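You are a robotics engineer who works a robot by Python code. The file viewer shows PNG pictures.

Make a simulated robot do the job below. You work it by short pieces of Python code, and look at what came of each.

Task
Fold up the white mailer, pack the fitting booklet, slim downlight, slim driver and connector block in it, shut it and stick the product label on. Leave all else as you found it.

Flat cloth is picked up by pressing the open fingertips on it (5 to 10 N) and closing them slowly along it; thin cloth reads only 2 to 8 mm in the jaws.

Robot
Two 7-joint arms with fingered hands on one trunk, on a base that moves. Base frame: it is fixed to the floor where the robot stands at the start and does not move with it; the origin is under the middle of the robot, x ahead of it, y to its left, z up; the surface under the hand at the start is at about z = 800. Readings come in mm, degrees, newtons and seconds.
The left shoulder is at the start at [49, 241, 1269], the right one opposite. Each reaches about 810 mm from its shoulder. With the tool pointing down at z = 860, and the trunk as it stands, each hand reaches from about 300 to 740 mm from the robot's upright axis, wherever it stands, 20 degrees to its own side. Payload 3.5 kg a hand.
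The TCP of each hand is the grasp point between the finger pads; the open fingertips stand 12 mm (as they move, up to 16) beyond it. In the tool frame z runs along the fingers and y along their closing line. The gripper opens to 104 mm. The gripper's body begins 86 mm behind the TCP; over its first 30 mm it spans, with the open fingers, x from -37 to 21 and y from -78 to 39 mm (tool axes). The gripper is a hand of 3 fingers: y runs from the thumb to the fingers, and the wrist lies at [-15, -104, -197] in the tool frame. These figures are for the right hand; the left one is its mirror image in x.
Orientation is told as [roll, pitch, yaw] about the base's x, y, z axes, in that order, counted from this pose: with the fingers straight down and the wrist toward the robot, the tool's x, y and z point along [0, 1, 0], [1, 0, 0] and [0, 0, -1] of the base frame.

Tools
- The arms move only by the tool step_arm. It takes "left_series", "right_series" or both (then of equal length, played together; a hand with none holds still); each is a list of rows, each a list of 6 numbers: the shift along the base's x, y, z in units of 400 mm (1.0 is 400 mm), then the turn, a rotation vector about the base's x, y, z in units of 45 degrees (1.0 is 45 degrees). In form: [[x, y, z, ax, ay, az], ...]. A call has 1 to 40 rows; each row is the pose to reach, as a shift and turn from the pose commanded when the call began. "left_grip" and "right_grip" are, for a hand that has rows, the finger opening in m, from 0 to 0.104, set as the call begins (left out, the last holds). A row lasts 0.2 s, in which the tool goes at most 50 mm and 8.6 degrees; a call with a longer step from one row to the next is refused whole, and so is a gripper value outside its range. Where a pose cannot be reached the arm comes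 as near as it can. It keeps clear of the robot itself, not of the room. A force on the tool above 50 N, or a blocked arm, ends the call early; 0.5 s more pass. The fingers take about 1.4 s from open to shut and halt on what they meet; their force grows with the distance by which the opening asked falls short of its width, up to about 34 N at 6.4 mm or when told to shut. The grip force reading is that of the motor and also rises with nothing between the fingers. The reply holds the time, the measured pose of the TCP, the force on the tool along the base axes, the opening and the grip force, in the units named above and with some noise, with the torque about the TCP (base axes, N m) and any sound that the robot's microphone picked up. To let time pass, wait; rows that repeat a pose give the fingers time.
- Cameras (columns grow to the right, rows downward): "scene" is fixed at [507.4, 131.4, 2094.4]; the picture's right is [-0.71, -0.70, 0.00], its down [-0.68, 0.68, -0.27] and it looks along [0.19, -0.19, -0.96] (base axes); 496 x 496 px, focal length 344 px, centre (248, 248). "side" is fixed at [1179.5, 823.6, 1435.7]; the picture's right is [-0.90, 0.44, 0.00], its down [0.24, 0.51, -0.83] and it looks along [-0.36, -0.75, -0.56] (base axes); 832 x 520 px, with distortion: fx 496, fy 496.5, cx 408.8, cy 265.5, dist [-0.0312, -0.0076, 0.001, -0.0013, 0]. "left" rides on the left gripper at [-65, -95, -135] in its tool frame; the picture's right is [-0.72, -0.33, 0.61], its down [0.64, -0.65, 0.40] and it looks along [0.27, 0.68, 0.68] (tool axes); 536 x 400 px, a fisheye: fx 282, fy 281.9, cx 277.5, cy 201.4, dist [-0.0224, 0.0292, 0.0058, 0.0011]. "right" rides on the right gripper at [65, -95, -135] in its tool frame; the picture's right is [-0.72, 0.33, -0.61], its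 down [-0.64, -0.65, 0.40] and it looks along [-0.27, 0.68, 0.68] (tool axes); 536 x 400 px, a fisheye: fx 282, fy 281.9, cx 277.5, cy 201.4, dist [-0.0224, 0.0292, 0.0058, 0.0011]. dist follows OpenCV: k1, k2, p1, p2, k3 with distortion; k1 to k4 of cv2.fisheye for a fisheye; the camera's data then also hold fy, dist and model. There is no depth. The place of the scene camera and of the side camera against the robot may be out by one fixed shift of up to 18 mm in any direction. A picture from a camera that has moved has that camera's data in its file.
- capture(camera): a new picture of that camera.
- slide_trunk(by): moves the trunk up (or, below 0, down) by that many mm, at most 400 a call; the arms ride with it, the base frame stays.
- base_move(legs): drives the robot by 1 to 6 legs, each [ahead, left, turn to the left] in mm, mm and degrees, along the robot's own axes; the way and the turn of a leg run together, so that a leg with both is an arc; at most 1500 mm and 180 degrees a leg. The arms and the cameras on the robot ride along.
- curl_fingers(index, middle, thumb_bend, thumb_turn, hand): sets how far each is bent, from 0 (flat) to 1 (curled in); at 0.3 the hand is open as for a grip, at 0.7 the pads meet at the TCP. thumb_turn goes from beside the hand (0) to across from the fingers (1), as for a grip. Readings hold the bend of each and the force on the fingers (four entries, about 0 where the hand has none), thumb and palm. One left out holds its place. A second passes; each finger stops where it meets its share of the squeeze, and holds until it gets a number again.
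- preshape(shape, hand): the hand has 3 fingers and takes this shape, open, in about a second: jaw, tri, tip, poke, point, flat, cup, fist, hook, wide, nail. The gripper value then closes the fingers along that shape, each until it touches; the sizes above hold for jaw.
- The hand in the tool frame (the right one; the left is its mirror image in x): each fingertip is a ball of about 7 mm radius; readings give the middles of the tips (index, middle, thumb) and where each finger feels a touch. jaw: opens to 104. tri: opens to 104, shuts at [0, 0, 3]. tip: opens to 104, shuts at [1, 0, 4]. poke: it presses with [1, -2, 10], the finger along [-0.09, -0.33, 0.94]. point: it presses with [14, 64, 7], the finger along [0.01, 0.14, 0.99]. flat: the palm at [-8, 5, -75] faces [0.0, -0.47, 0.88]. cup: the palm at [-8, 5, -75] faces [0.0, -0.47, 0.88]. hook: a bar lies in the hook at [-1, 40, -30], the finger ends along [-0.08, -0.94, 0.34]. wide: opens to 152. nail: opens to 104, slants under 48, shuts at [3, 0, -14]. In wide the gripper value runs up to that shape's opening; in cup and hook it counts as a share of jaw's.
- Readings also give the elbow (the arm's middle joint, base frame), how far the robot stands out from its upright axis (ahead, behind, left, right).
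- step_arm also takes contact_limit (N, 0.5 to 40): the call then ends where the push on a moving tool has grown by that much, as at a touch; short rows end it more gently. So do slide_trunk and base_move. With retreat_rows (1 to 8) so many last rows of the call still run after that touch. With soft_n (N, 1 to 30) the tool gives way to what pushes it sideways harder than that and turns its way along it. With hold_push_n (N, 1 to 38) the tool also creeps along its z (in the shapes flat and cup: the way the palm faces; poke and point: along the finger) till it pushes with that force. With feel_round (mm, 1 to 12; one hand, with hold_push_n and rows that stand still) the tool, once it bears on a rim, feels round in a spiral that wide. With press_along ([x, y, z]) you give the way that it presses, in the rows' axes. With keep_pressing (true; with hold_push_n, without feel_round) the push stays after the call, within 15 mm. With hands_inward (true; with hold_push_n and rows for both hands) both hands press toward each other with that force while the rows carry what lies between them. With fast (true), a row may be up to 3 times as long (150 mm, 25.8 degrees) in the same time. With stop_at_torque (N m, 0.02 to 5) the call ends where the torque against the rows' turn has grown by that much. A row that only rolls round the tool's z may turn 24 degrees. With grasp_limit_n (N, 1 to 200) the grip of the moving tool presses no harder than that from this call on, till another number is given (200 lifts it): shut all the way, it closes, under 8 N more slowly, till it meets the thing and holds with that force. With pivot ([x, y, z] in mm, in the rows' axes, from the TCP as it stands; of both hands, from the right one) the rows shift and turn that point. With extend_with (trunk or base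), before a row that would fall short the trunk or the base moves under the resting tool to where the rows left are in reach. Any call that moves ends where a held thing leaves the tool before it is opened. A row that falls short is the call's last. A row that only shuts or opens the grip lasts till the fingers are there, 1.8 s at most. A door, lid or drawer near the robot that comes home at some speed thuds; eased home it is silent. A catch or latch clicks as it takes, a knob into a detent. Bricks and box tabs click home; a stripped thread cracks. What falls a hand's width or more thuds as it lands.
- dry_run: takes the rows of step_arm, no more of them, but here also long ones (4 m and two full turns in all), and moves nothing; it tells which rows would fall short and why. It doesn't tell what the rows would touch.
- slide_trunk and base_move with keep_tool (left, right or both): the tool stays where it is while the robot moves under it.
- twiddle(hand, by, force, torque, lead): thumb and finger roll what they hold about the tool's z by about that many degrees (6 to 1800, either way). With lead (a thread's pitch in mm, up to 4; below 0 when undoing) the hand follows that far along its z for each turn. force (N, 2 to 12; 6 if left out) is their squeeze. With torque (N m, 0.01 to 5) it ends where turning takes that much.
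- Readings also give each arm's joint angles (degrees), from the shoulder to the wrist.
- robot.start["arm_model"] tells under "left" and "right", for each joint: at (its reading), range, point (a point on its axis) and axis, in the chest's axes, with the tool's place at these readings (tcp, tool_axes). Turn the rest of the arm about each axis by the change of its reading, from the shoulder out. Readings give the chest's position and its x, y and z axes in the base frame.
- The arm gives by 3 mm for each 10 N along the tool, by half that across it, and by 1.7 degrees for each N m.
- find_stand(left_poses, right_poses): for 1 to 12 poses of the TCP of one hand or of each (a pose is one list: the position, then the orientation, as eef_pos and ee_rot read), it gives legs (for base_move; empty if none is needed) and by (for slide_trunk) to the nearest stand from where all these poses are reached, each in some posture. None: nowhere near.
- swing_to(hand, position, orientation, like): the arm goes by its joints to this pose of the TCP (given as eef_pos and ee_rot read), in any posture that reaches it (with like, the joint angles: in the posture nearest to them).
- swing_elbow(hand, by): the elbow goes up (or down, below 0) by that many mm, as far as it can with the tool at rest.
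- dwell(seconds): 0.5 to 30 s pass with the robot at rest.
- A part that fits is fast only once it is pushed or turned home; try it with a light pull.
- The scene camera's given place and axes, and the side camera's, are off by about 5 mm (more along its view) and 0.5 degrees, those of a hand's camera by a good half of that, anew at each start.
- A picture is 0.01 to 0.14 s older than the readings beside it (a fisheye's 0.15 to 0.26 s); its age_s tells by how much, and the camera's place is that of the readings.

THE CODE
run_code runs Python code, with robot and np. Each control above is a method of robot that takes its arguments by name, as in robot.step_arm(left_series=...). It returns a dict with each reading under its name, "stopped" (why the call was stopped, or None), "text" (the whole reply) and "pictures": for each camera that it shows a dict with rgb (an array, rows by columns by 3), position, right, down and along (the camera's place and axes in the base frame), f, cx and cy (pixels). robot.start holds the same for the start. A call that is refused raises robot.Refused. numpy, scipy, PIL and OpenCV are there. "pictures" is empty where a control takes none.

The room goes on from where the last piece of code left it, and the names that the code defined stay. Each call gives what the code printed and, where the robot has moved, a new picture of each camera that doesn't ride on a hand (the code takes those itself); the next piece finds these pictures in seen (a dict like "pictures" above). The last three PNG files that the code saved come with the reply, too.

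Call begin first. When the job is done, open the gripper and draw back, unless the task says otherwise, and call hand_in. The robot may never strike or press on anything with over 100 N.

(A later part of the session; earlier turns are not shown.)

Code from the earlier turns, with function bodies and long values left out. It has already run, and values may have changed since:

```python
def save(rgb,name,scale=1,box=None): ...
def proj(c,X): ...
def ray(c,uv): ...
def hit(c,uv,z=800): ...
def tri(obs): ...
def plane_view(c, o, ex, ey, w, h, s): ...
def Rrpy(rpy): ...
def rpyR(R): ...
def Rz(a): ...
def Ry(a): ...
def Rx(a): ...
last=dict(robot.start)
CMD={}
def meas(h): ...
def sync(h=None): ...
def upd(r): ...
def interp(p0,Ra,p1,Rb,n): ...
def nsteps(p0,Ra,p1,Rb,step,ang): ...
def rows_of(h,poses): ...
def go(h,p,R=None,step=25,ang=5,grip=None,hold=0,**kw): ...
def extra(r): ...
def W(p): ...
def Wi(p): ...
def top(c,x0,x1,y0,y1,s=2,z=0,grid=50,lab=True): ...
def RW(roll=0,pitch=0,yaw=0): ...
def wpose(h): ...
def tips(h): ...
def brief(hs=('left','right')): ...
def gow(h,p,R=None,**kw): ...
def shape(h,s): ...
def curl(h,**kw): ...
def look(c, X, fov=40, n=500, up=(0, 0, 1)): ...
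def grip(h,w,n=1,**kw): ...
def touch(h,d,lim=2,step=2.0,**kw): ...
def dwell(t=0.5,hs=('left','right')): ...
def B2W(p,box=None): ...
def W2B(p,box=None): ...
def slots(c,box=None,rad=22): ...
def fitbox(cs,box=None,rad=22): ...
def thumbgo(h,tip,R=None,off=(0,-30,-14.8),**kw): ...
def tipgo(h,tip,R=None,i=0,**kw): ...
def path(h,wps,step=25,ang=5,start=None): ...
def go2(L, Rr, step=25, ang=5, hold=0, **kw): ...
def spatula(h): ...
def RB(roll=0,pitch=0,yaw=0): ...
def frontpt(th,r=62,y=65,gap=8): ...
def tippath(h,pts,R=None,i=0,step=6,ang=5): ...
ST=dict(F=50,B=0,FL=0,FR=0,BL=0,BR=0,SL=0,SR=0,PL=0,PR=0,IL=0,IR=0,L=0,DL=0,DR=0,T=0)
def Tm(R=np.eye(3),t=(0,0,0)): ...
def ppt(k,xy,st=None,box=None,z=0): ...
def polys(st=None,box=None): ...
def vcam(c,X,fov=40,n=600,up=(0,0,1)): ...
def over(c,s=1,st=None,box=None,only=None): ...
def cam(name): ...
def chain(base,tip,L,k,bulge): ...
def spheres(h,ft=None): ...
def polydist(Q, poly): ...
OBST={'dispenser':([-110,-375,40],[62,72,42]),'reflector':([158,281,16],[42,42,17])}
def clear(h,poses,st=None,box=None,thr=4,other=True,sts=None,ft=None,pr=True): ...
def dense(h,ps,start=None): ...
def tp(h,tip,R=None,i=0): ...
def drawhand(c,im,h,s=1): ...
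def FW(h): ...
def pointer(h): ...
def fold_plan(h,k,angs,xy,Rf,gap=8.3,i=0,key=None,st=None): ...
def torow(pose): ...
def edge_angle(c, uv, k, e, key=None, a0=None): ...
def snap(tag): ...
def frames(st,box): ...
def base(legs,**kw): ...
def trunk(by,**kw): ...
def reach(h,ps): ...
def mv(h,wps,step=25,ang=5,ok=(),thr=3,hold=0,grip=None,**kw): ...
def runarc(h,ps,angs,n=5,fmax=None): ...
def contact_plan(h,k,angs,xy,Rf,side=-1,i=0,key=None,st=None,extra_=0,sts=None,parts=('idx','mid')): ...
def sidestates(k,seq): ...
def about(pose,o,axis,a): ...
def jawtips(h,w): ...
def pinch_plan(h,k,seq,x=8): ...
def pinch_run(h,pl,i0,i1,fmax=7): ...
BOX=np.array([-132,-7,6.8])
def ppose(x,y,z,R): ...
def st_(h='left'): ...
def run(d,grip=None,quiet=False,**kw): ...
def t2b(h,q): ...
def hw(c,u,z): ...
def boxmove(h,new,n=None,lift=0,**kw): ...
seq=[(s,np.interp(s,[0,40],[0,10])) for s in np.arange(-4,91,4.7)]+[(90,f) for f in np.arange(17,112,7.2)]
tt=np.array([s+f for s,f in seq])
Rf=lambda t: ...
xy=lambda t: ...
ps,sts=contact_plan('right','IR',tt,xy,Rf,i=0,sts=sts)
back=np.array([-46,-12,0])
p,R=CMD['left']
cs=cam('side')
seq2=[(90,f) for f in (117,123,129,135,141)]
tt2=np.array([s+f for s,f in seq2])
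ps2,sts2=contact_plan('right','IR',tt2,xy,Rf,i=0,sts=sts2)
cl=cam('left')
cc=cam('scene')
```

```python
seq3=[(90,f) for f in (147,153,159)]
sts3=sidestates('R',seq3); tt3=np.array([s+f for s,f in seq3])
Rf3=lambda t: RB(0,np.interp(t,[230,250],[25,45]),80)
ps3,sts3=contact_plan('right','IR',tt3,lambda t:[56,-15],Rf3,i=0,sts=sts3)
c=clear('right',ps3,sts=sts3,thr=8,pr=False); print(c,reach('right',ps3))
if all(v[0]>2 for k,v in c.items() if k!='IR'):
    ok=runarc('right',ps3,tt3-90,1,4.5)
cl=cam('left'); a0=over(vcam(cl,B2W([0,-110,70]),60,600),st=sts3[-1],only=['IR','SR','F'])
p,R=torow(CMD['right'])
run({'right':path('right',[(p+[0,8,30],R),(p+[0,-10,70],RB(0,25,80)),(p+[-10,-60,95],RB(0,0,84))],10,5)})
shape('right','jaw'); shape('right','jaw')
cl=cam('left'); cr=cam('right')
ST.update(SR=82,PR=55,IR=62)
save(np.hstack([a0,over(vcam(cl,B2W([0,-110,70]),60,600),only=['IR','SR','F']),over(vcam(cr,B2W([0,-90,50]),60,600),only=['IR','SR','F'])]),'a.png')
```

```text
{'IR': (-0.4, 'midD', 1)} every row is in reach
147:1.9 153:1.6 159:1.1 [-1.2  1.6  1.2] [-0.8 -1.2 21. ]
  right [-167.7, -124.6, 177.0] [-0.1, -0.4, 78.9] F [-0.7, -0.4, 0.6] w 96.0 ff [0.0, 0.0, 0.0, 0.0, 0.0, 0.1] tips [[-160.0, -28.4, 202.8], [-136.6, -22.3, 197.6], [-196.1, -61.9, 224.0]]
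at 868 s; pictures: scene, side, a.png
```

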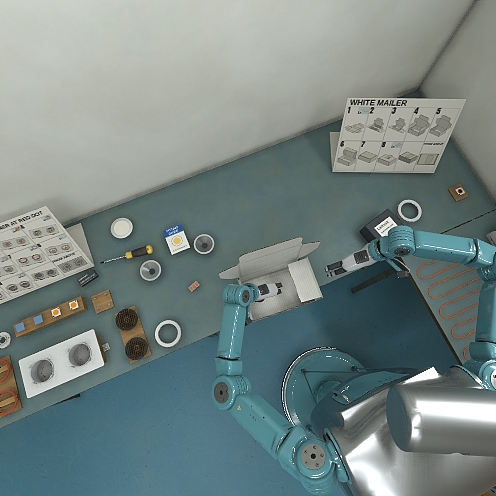

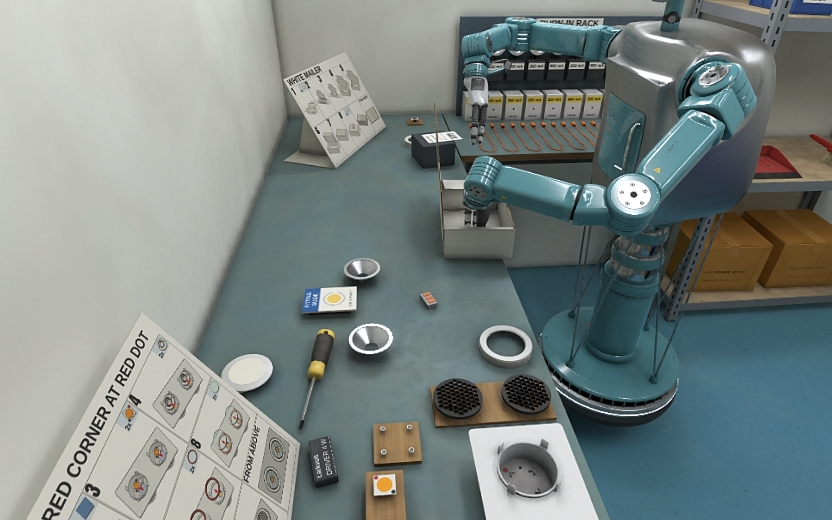

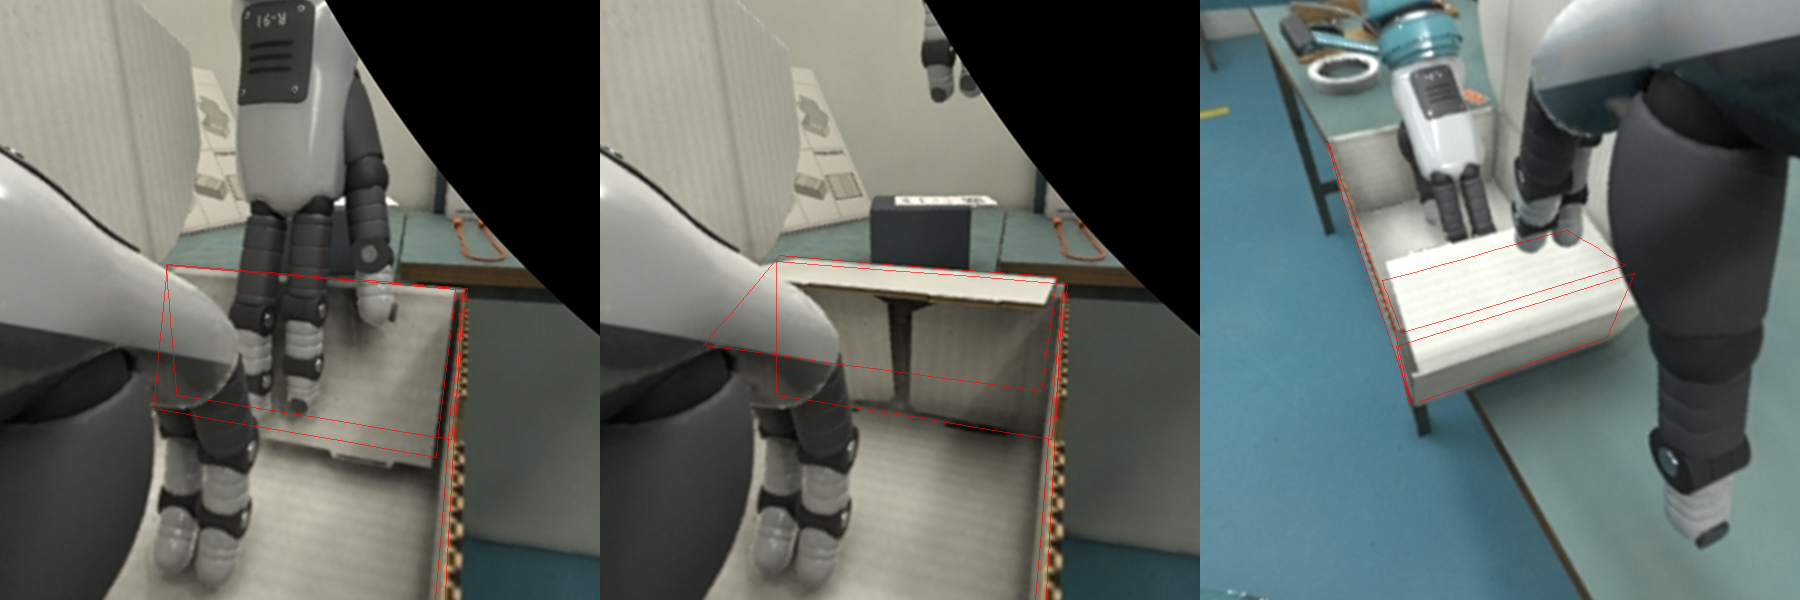

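```python
ST.update(SR=70,PR=51,IR=51)
save(np.hstack([over(vcam(cl,B2W([0,-110,70]),60,600),only=['IR','SR','F']),over(vcam(cr,B2W([0,-90,50]),60,600),only=['IR','SR','F'])]),'b.png')
seq=[(70,96,58,-34),(76,97,58,-28),(82,98,58,-22),(87,100,58,-18),(90,103,58,-14),(90,110,58,-10),(90,116,58,-6),(90,124,58,-3),(90,132,58,0),(90,140,57,2),(90,147,56,4),(90,153,55,6),(90,159,54,8),(90,165,53,9),(90,171,52,10)]
pl=pinch_plan('right','R',seq)
for (p,R,w,s),q in zip(pl,seq): print(q,W2B(Wi(p)).round(0),round(w,1),clear('right',[(p,R)],st=s,thr=4,ft=jawtips('right',w),pr=False))
print(reach('right',[(p,R) for p,R,w,s in pl]))
```

```text
(70, 96, 58, -34) [   8. -118.   86.] 58.8 {'SR': (0.1, 'thD', 0), 'IR': (-0.6, 'idxD', 0)}
(76, 97, 58, -28) [   8. -109.   85.] 58.9 {'SR': (0.1, 'thD', 0), 'IR': (-0.6, 'idxD', 0)}
(82, 98, 58, -22) [   8. -100.   83.] 58.9 {'SR': (0.1, 'thD', 0), 'IR': (-0.6, 'idxD', 0)}
(87, 100, 58, -18) [  8. -93.  78.] 59.3 {'BR': (3.0, 'thD', 0), 'SR': (0.1, 'thD', 0), 'IR': (-0.6, 'midD', 0)}
(90, 103, 58, -14) [  8. -89.  74.] 58.9 {'FR': (3.7, 'thD', 0), 'BR': (-0.0, 'thD', 0), 'SR': (0.1, 'thD', 0), 'IR': (-0.7, 'midD', 0)}
(90, 110, 58, -10) [  8. -89.  70.] 57.0 {'FR': (3.5, 'thD', 0), 'BR': (-0.2, 'thD', 0), 'SR': (0.0, 'thD', 0), 'IR': (-0.8, 'midD', 0)}
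(90, 116, 58, -6) [  8. -90.  66.] 54.9 {'FR': (3.5, 'thD', 0), 'BR': (-0.3, 'thD', 0), 'SR': (-0.0, 'thD', 0), 'IR': (-0.9, 'midD', 0)}
(90, 124, 58, -3) [  8. -91.  60.] 51.8 {'FR': (3.6, 'thD', 0), 'BR': (-0.5, 'thD', 0), 'SR': (-0.1, 'thD', 0), 'IR': (-1.0, 'midD', 0)}
(90, 132, 58, 0) [  8. -93.  54.] 47.8 {'FR': (3.6, 'thD', 0), 'BR': (-0.7, 'thD', 0), 'SR': (-0.1, 'thD', 0), 'IR': (-1.0, 'midD', 0)}
(90, 140, 57, 2) [  8. -95.  49.] 42.3 {'FR': (3.8, 'thD', 0), 'BR': (-0.9, 'thD', 0), 'SR': (-0.1, 'thD', 0), 'IR': (-1.0, 'midD', 0)}
(90, 147, 56, 4) [  8. -98.  46.] 37.0 {'FR': (3.9, 'thD', 0), 'BR': (-1.0, 'thD', 0), 'SR': (-0.1, 'thD', 0), 'IR': (-1.1, 'midD', 0)}
(90, 153, 55, 6) [   8. -100.   43.] 32.1 {'FR': (4.0, 'thD', 0), 'BR': (-1.1, 'thD', 0), 'SR': (-0.1, 'thD', 0), 'IR': (-1.1, 'midD', 0)}
(90, 159, 54, 8) [   8. -103.   41.] 27.1 {'BR': (-1.1, 'thD', 0), 'SR': (-0.1, 'thD', 0), 'IR': (-1.1, 'midD', 0)}
(90, 165, 53, 9) [   8. -105.   39.] 21.8 {'BR': (-1.1, 'thD', 0), 'SR': (-0.1, 'thD', 0), 'IR': (-1.0, 'midD', 0)}
(90, 171, 52, 10) [   8. -108.   37.] 16.5 {'BR': (-1.1, 'thD', 0), 'SR': (-0.1, 'thD', 0), 'IR': (-1.0, 'midD', 0)}
every row is in reach
at 868 s; pictures: scene, side, b.png
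```

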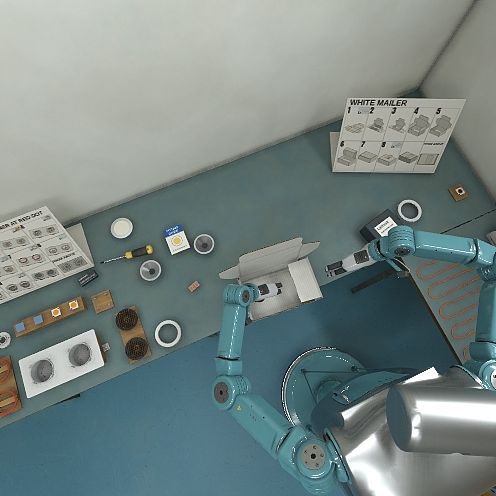

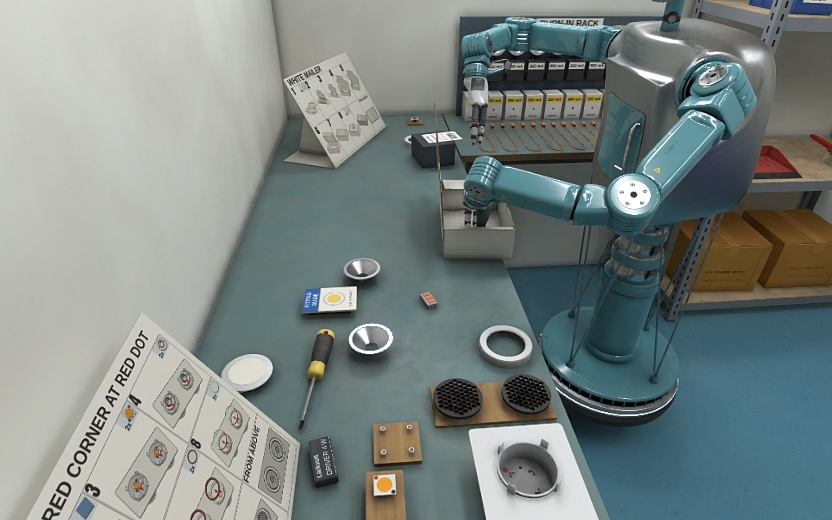

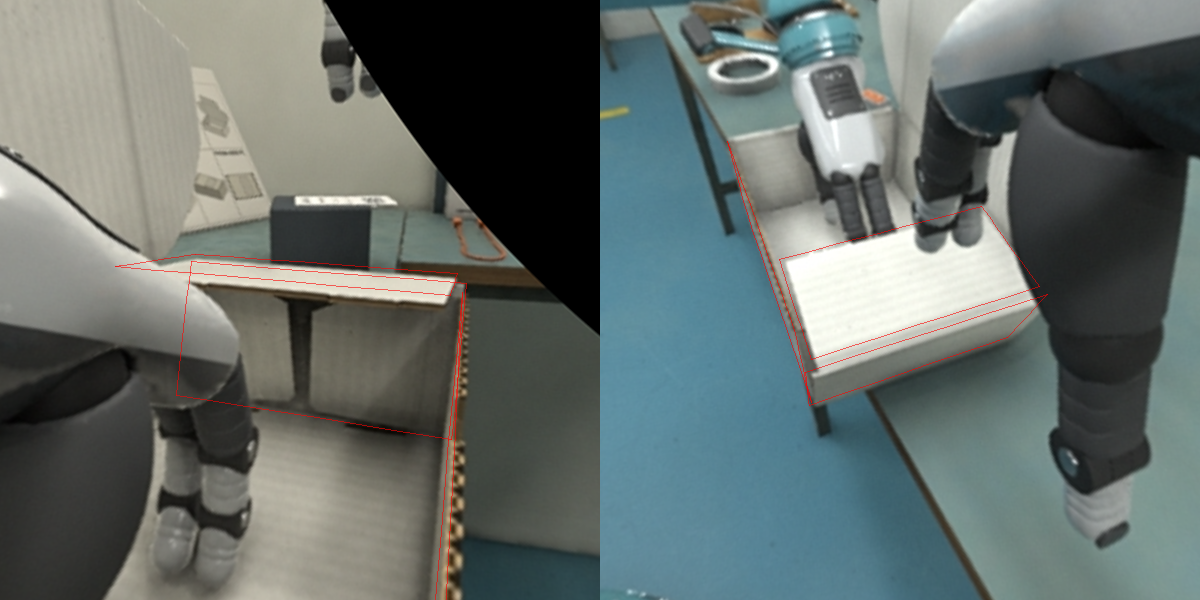

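```python
ST.update(SR=68,PR=52,IR=52)
grip('right',59,3,grasp_limit_n=12)
p,R,w,s=pl[0]
mv('right',[(Wi(p)+[0,-30,40],R),(Wi(p)+[0,-14,8],R)],step=15)
go('right',p,R,step=5)
i=pinch_run('right',pl,1,7)
print(W2B(tips('right')).round(1))
cl=cam('left'); cr=cam('right'); s=pl[i][3]
save(np.hstack([over(vcam(cl,B2W([0,-110,70]),60,700),st=s,only=['IR','SR','F']),vcam(cr,B2W([-72,-116,75]),30,700)['rgb']]),'a.png')
```

```text
right [-128.2, -34.6, 93.7] [-0.3, -34.0, 80.9] F [0.4, 0.6, -0.4] w 59.6 ff [0.1, 0.0, 0.0, 0.0, 0.0, 0.1] tips [[-129.1, -1.3, 110.1], [-112.7, -4.3, 110.3], [-132.2, -63.9, 70.4]]
  right [-127.6, -18.6, 86.9] [-0.3, -34.0, 80.9] F [0.0, 0.4, -0.4] w 59.6 ff [0.0, 0.0, 0.1, 0.0, 0.2, 0.0] tips [[-128.5, 14.7, 103.3], [-112.1, 11.7, 103.5], [-131.5, -47.8, 63.6]]
76 97.0 w 59.6 [0.0, 0.1, 0.1, 0.1, 0.5, 0.1] [ 0.3 -0.8  0.1] [-1.4 -2.6 22. ]
82 98.0 w 59.6 [0.0, 0.0, 0.0, 0.0, 0.7, 0.0] [-0.3  0.1 -0.3] [-1.6 -1.5 19.6]
87 100.0 w 58.7 [0.0, 0.1, 0.0, 0.0, 1.0, 0.1] [-0.2 -1.4  0.5] [-0.7 -1.6 20.5]
90 103.0 w 59.0 [0.0, 0.0, 0.0, 0.0, 1.5, 0.0] [-0.2 -0.9  0.9] [-2.1 -1.  21.2]
90 110.0 w 59.0 [0.0, 0.3, 0.1, 0.0, 0.6, 0.0] [-1.  -0.8  0.6] [-1.1 -1.4 20.4]
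90 116.0 w 46.3 [0.4, 0.0, 0.0, 0.0, 5.8, 0.0] [-1.  -5.4  1.8] [-0.6 -0.7 20.1]
[[   6.5  -63.7   65. ]
 [  24.4  -62.4   66.1]
 [   8.2 -122.8   60.2]]
at 879 s; pictures: scene, side, a.png
```

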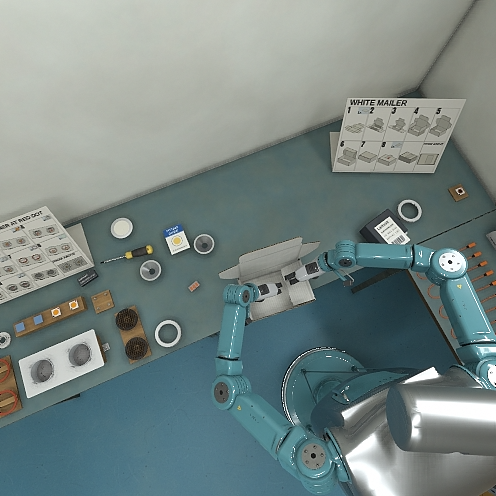

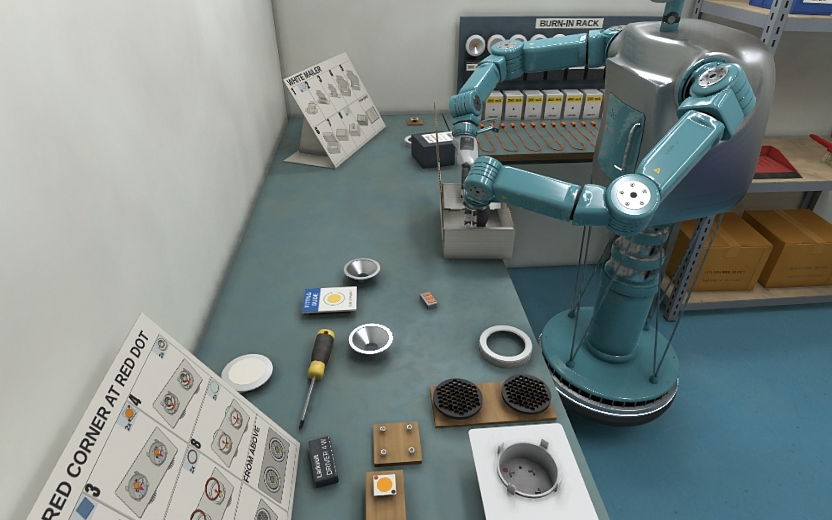

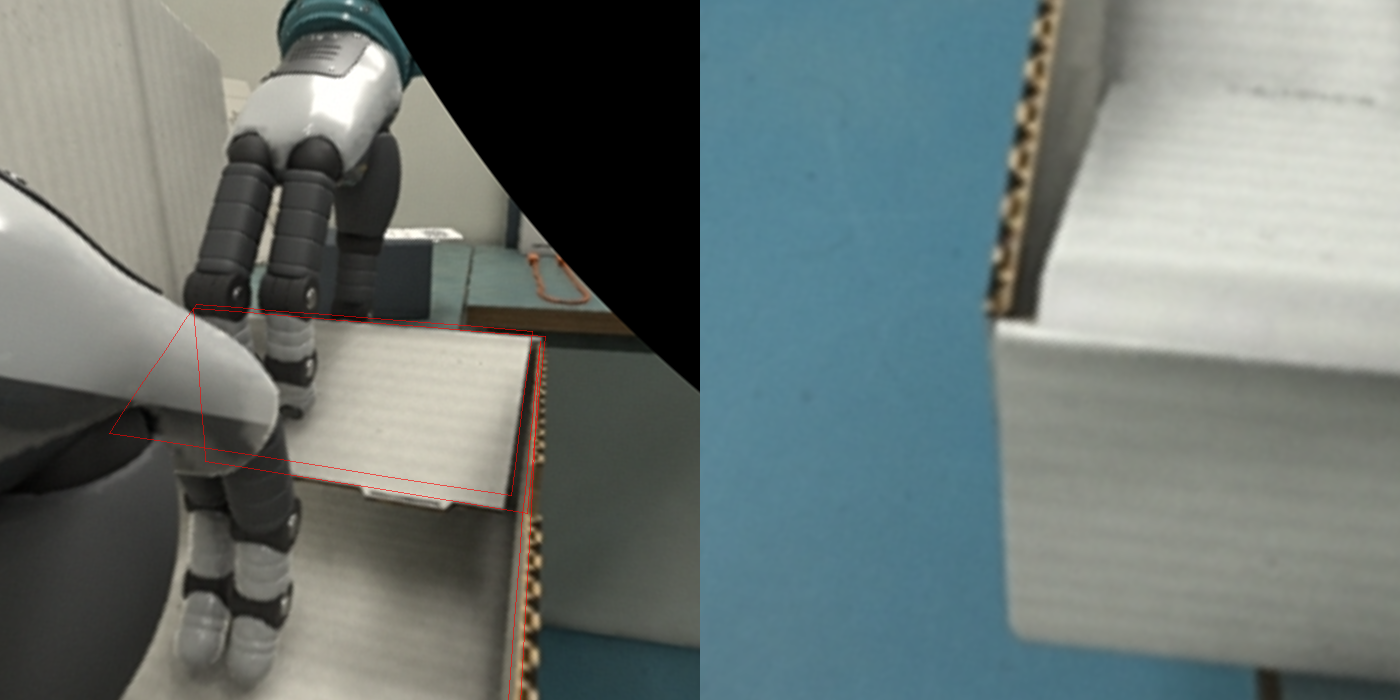

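```python
for i in (8,10,12,14):
    p,R,w,s=pl[i]; r=go('right',p,R,step=4,ang=3,grip=w,hold=2,quiet=True,grasp_limit_n=6); print(s['IR']*2,end=' '); st_('right')
    if r['stopped'] or max(last['right_finger forces'])>8: break
print(W2B(tips('right')).round(1))
ST.update(SR=90,PR=75,IR=97)
cl=cam('left'); cr=cam('right')
save(np.hstack([over(vcam(cl,B2W([0,-110,50]),50,700),only=['IR','SR','F']),vcam(cr,B2W([-40,-116,60]),60,700)['rgb']]),'a.png')
for ro in (-24,-34):
    R=RB(ro,-6,88); print(reach('right',path('right',[(Wi(ppose(42,-113,13,R)),R)])))
```

```text
132.0 [ 10.2 -93.6  54.8] [-0.1 -0.4 80.7] w 46.5 [0.9, 0.0, 0.1, 0.1, 0.9, 0.1] [ 0.6 -0.8  0.2] [-0.3 -2.8 21.1]
147.0 [ 11.  -98.4  45. ] [ 0.1  3.8 80.7] w 37.2 [1.5, 0.3, 0.0, 0.0, 4.1, 0.0] [ 0.3 -2.   0.8] [-0.9  0.1 21. ]
159.0 [  11.4 -102.7   41.3] [ 0.2  7.8 80.6] w 27.2 [1.7, 0.3, 0.1, 0.0, 3.4, 0.0] [-0.8 -0.4  1.3] [-0.6 -1.2 21. ]
171.0 [  11.  -105.1   40.5] [-0.1  9.6 80.7] w 22.5 [6.8, 1.4, 0.0, 0.1, 4.0, 0.1] [1.9 3.8 3.6] [-1.6 -1.8 21. ]
[[   6.1  -88.    33.6]
 [  22.1  -87.2   33.9]
 [   9.5 -124.5   40. ]]
every row is in reach
every row is in reach
at 884 s; pictures: scene, side, a.png
```

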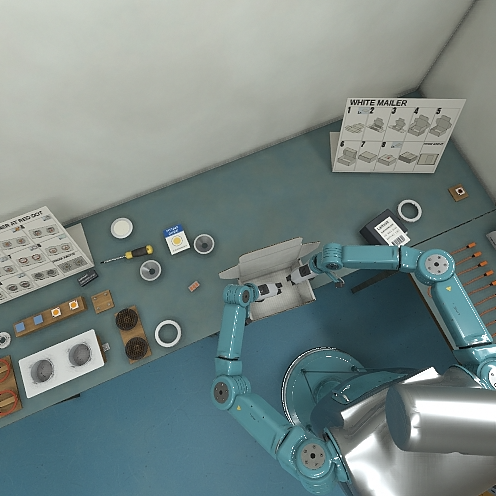

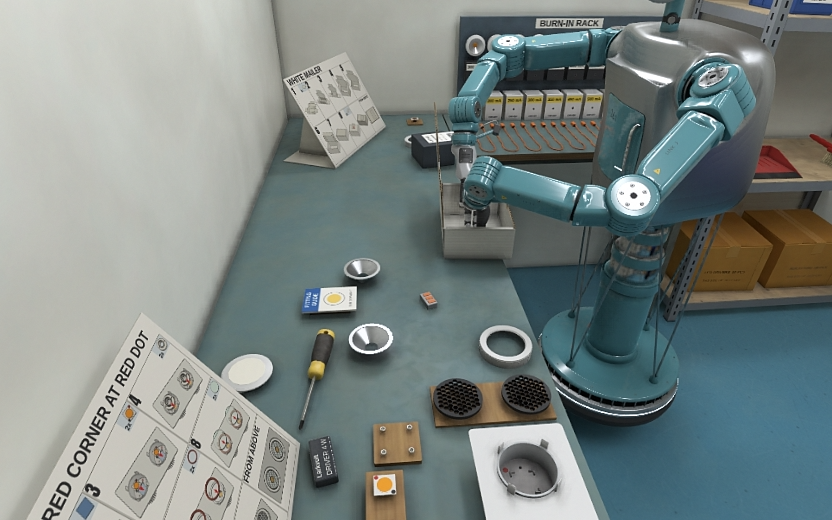

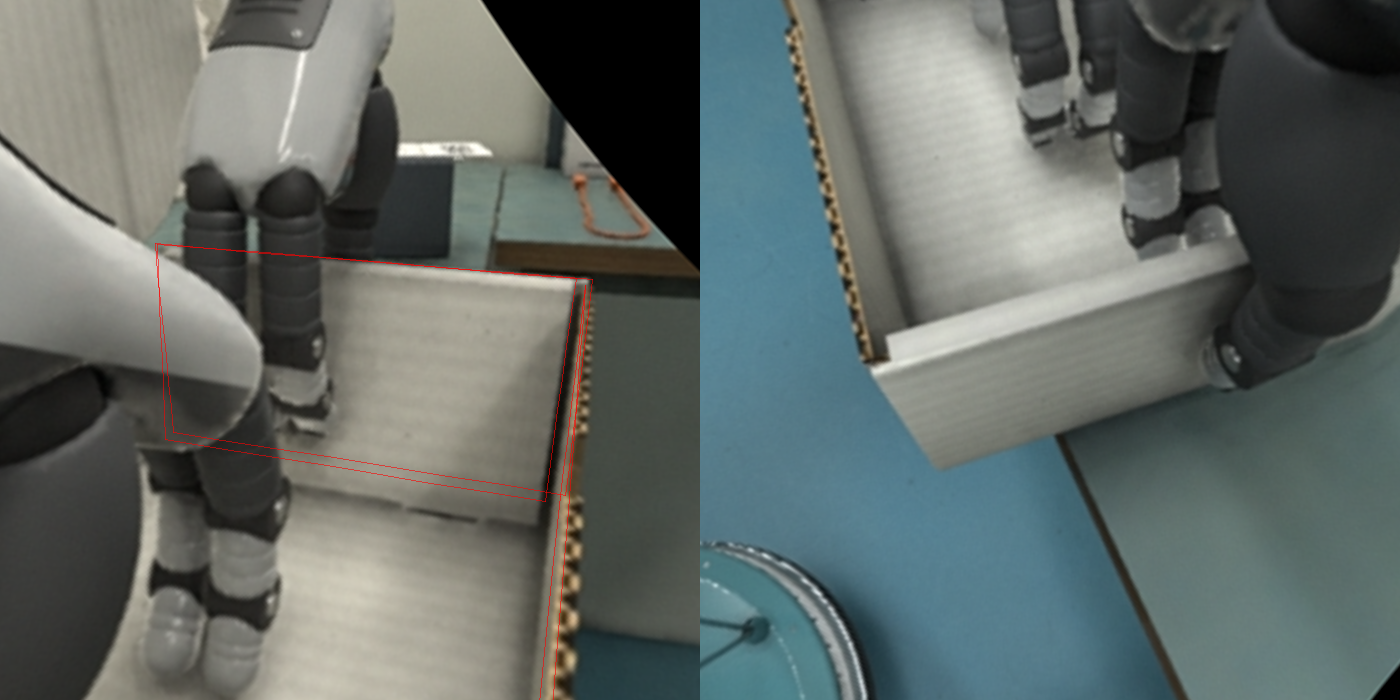

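```python
R=RB(0,6,87)
for y,w,lim in ((-109.5,13,14),(-112,8,20),(-113,0,25)):
    r=go('right',ppose(10,y,33,R),R,step=2,ang=3,grip=w,hold=2,quiet=True,grasp_limit_n=lim); st_('right')
    if 'click' in r['text'] or r['stopped']: break
print(W2B(tips('right')).round(1))
cl=cam('left'); cr=cam('right')
save(np.hstack([vcam(cl,B2W([-20,-110,30]),35,700)['rgb'],vcam(cr,B2W([-40,-116,60]),60,700)['rgb']]),'a.png')
```

```text
[  11.6 -107.7   38.9] [-0.1  5.8 81.8] w 23.1 [9.6, 3.0, 0.0, 0.0, 10.1, 0.0] [-0.4  3.1  4.2] [-0.2 -2.3 21. ]
[  10. -109.   39.] [-0.1  5.5 81.9] w 21.2 [13.7, 6.0, 0.1, 0.0, 14.4, 0.0] [-0.   6.   5.5] [-0.7 -2.2 21.1]
[  12.  -112.8   37.6] [-0.2  5.9 81.7] w 15.3 [13.7, 3.1, 0.0, 0.0, 17.5, 0.0] [ 0.3 -0.7  3.1] [-0.2 -0.3 22.4]
[[   4.6 -104.8   34.8]
 [  23.  -103.6   36.1]
 [  11.  -123.3   38.4]]
at 887 s; pictures: scene, side, a.png
```

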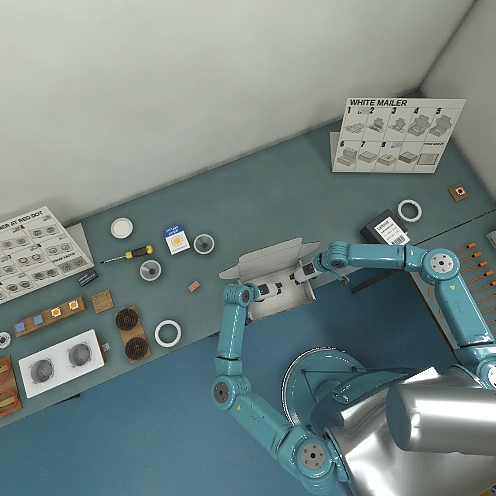

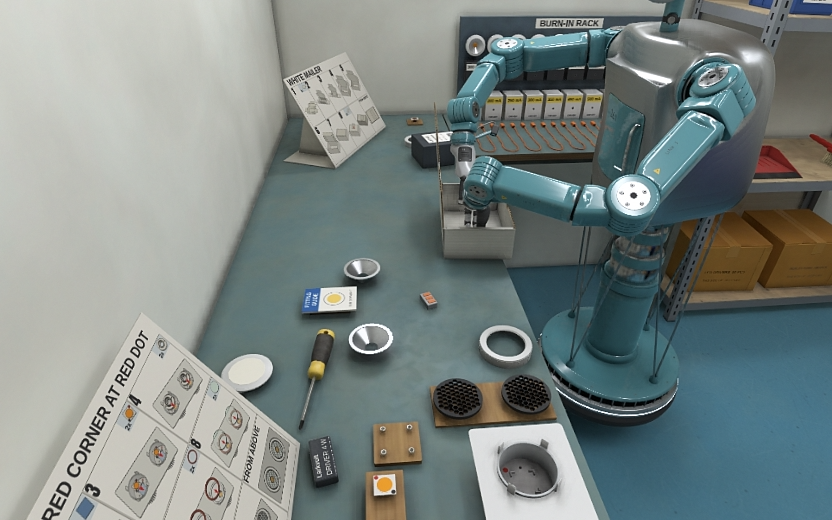

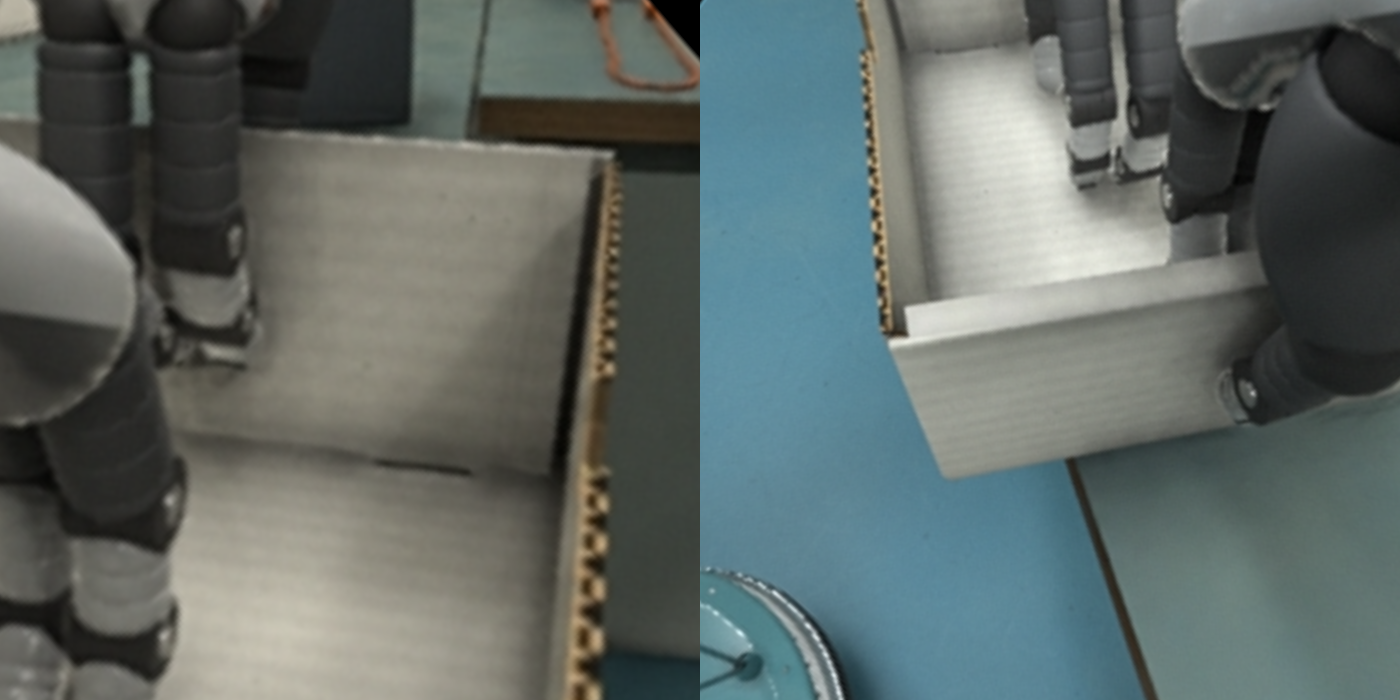

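```python
r=upd(robot.dwell(seconds=0.6)); extra(r); clicked='click' in r['text']; st_('right')
ST.update(SR=90,PR=85,IR=95)
if not clicked:
    r=grip('right',15,3,grasp_limit_n=5); st_('right'); clicked='click' in r['text']
if not clicked:
    for x,z,ro,pit in ((25,28,-12,0),(42,22,-24,-6),(42,16,-26,-6),(42,13,-28,-6)):
        R=RB(ro,pit,88); r=go('right',ppose(x,-113.3,z,R),R,step=6,ang=4,quiet=True); st_('right')
        if 'click' in r['text'] or r['stopped'] or max(last['right_finger forces'])>9: break
cl=cam('left'); cr=cam('right')
save(np.hstack([vcam(cl,B2W([-20,-110,30]),35,700)['rgb'],vcam(cr,B2W([0,-116,60]),60,700)['rgb']]),'a.png')
```

```text
[  13.5 -113.    38.2] [-0.3  5.9 81.6] w 12.6 [13.9, 3.3, 0.0, 0.1, 19.1, 0.0] [ 1.1 -2.4  3.7] [-1.4 -2.2 20.6]
  >> heard: click, click
[  13.4 -112.8   38. ] [-0.3  5.9 81.6] w 15.8 [0.6, 0.1, 0.0, 0.0, 1.2, 0.0] [-1.5 -0.4  0.7] [-1.  -1.1 20.7]
at 889 s; pictures: scene, side, a.png
```

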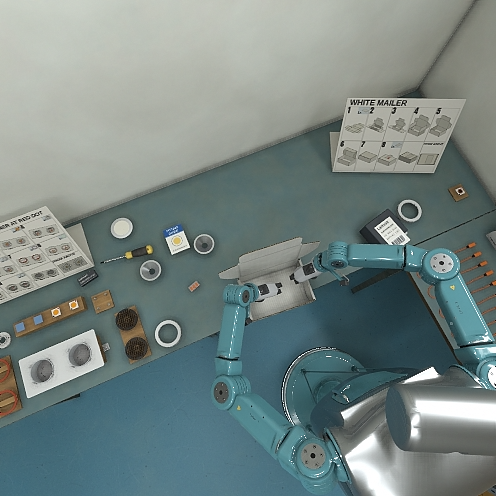

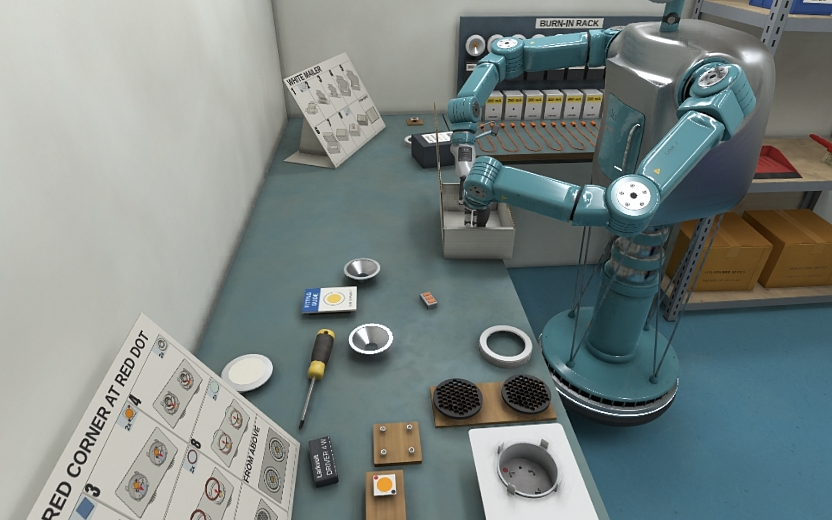

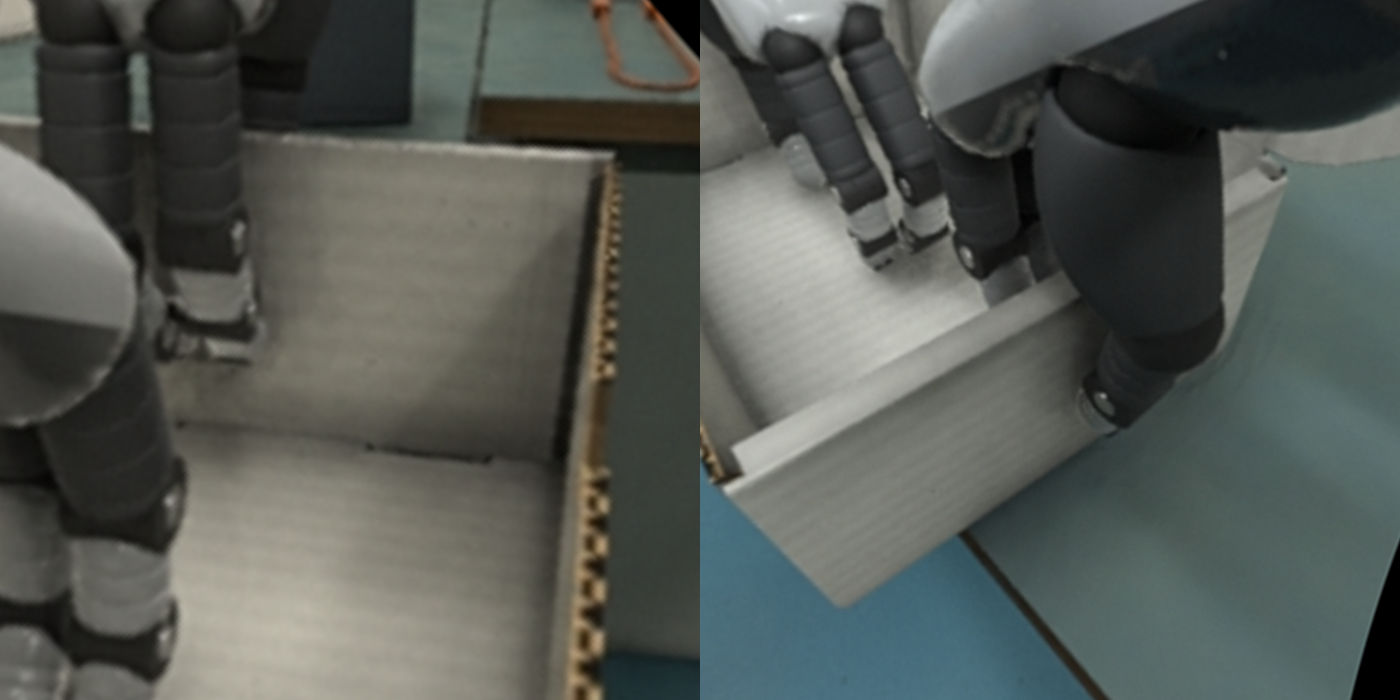

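```python
ST.update(SR=90,PR=90,IR=90,FR=90,BR=90,FL=90,BL=90,B=86)
grip('right',36,3); sync('right')
p,R=CMD['left']; go('left',p+[0,0,25],R,step=6,quiet=True)
mv('left',[(Wi(p)+[-10,0,135],R)],step=20)
cl=cam('left'); a0=vcam(cl,B2W([0,-100,30]),45,600)['rgb']
R=RB(0,0,90); go('right',ppose(0,-113.3,42,R),R,step=6,ang=3,quiet=True)
grip('right',18,2); grip('right',0,4,grasp_limit_n=22); st_('right')
mv('left',[([-200,260,190],RW(0,0,-70))],step=25)
boxmove('right',[-70,100,0],n=12)
grip('right',20,2); grip('right',40,2); sync('right'); p,R=CMD['right']; go('right',p+[0,0,90],R,step=15,quiet=True)
mv('right',[([-200,-80,190],RW(0,0,70))],step=25)
cl=cam('left'); cr=cam('right'); cs=cam('side'); cc=cam('scene')
save(np.hstack([a0,over(vcam(cc,B2W([0,0,40]),22,600,(1,0,0))),over(vcam(cs,B2W([0,60,110]),26,600))]),'a.png')
save(np.hstack([over(vcam(cl,B2W([0,0,60]),80,800)),over(vcam(cr,B2W([0,0,60]),80,800))]),'b.png')
```

```text
left [-133.2, 136.8, 148.6] [0.0, 0.1, -90.3] F [-0.1, -0.4, 0.1] w 58.6 ff [0.0, 0.1, 0.1, 0.1, 0.0, 0.0] tips [[-139.5, 99.7, 145.2], [-122.2, 100.6, 145.4], [-132.7, 174.7, 145.3]]
[  -1.6 -112.7   44.5] [ 0.4  0.  84.8] w 4.1 [13.0, 8.2, 0.0, 0.1, 21.1, 0.1] [-0.4 -0.3 -0.4] [0.2 0.3 0.7]
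  left [-200.0, 258.8, 189.2] [-0.1, 0.0, -70.2] F [-0.2, -0.2, 0.5] w 58.6 ff [0.0, 0.1, 0.1, 0.1, 0.0, 0.0] tips [[-193.1, 221.8, 185.9], [-177.2, 228.6, 186.1], [-212.5, 294.5, 185.8]]
  right [-72.3, -10.5, 44.7] [0.6, -0.2, 90.0] F [-0.2, 0.2, 0.2] w 3.8 ff [13.2, 8.4, 0.1, 0.0, 21.9, 0.1] tips [[-80.5, -3.7, 41.8], [-60.5, -2.3, 42.1], [-71.6, -21.5, 41.5]]
  right [-199.4, -81.2, 187.6] [-0.2, 0.1, 70.4] F [0.3, -1.2, 0.1] w 38.6 ff [0.0, 0.0, 0.0, 0.0, 0.1, 0.0] tips [[-196.9, -53.3, 184.1], [-179.8, -59.1, 183.1], [-207.9, -107.7, 184.4]]
at 910 s; pictures: scene, side, a.png, b.png
```

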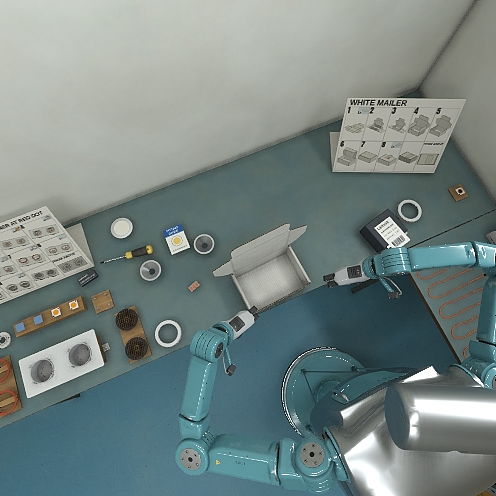

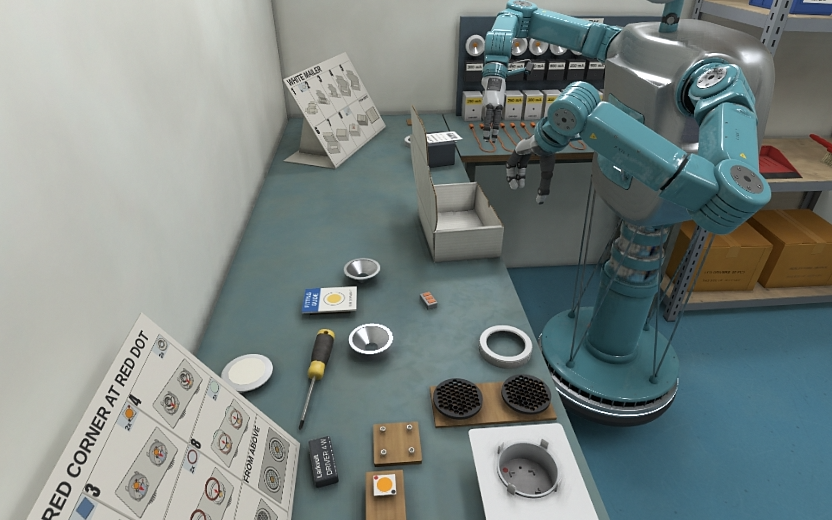

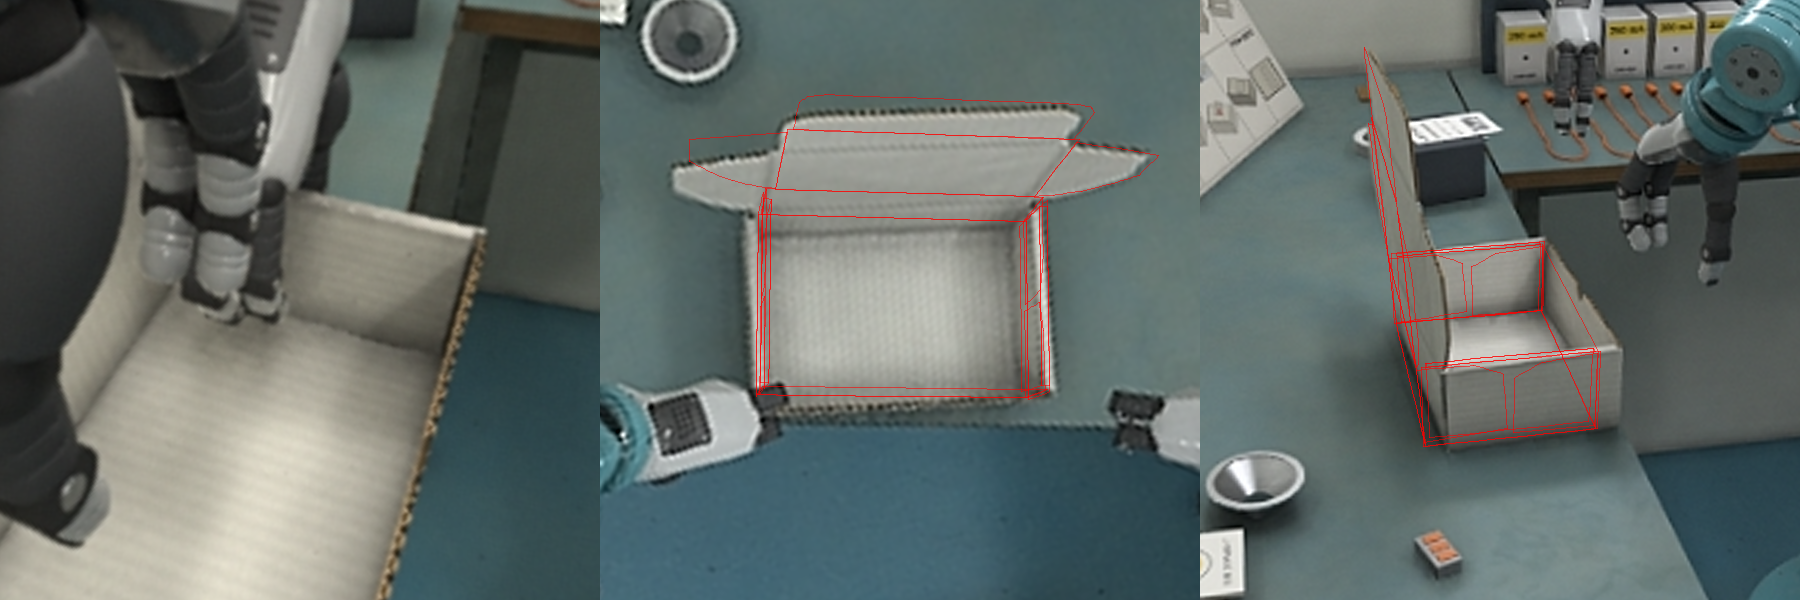

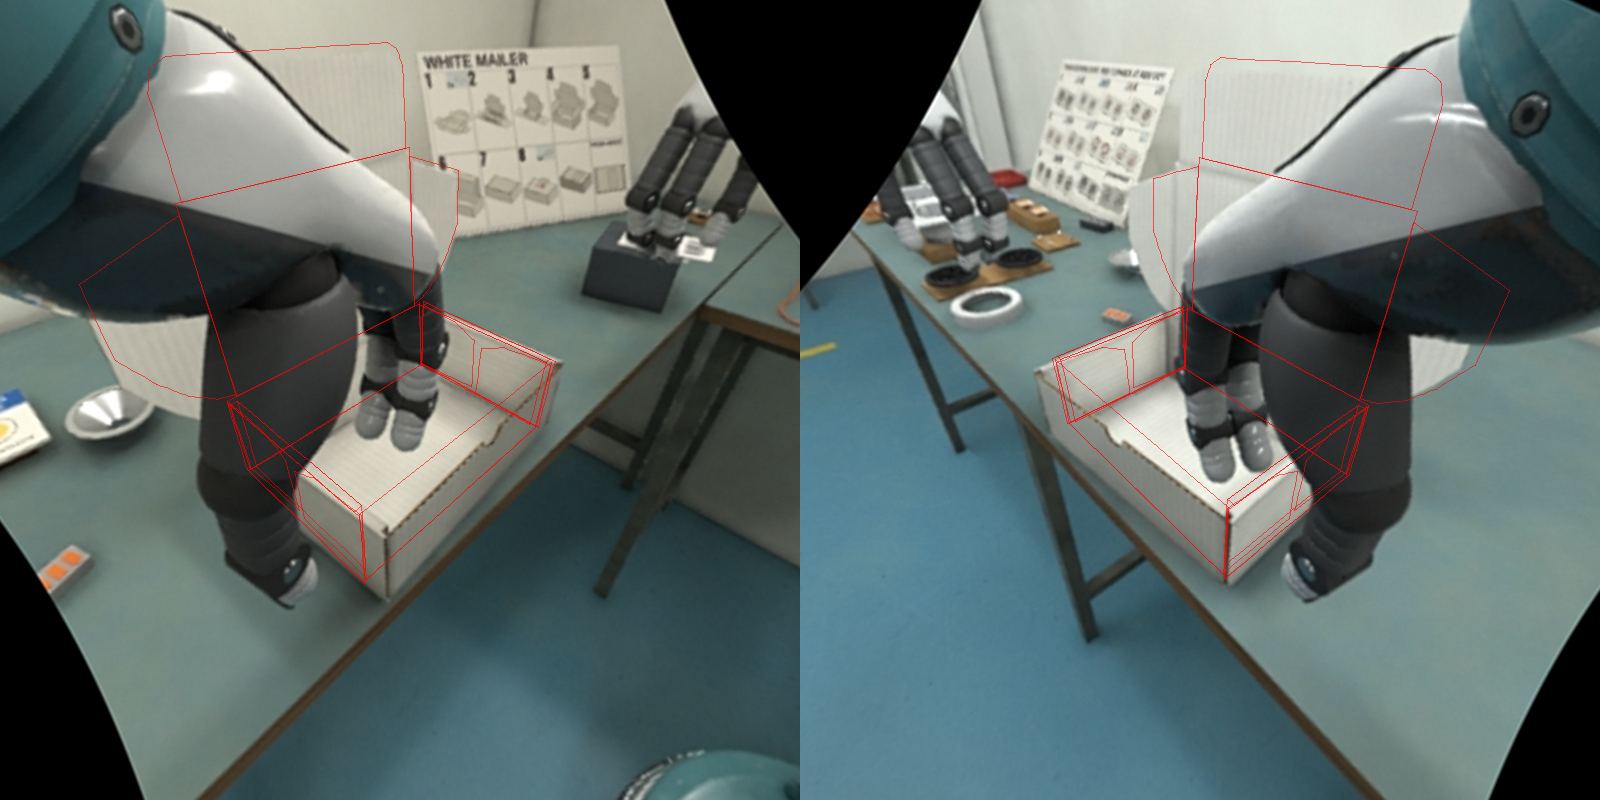

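```python
from scipy.optimize import least_squares
vl=vcam(cl,B2W([0,0,60]),80,800); vr=vcam(cr,B2W([0,0,60]),80,800)
def fitpts(obs,box=None):
    f=lambda b: np.concatenate([proj(c,W(B2W(q,b))).ravel()-u for c,q,u in obs])
    s=least_squares(f,np.array(BOX if box is None else box,float)); print(s.x.round(1),np.round(s.fun,0)); return s.x
BOX[:]=fitpts([(vl,[-78,117,0.5],(389,600)),(vl,[-78,117,81],(386,530)),(vl,[-78,-117,81],(563,363)),(vr,[-78,-117,0.5],(427,582)),(vr,[-78,-117,81],(429,510)),(vr,[-78,117,81],(237,370))])
save(np.hstack([top(cs,-50,450,230,830,1.4,0),top(cc,-50,450,230,830,1.4,0)]),'a.png')
save(np.vstack([np.hstack([vcam(cs,X,f,500)['rgb'] for X,f in (([20,385,5],5),([210,375,5],10))]),np.hstack([vcam(cs,X,f,500)['rgb'] for X,f in (([340,550,5],11),([195,735,10],10))])]),'b.png')
```

```text
[-81.3 102.5   4.3] [-2. -0. -1.  2. -4. -3. -0.  3.  2.  5. -3. -2.]
at 910 s; pictures: a.png, b.png
```

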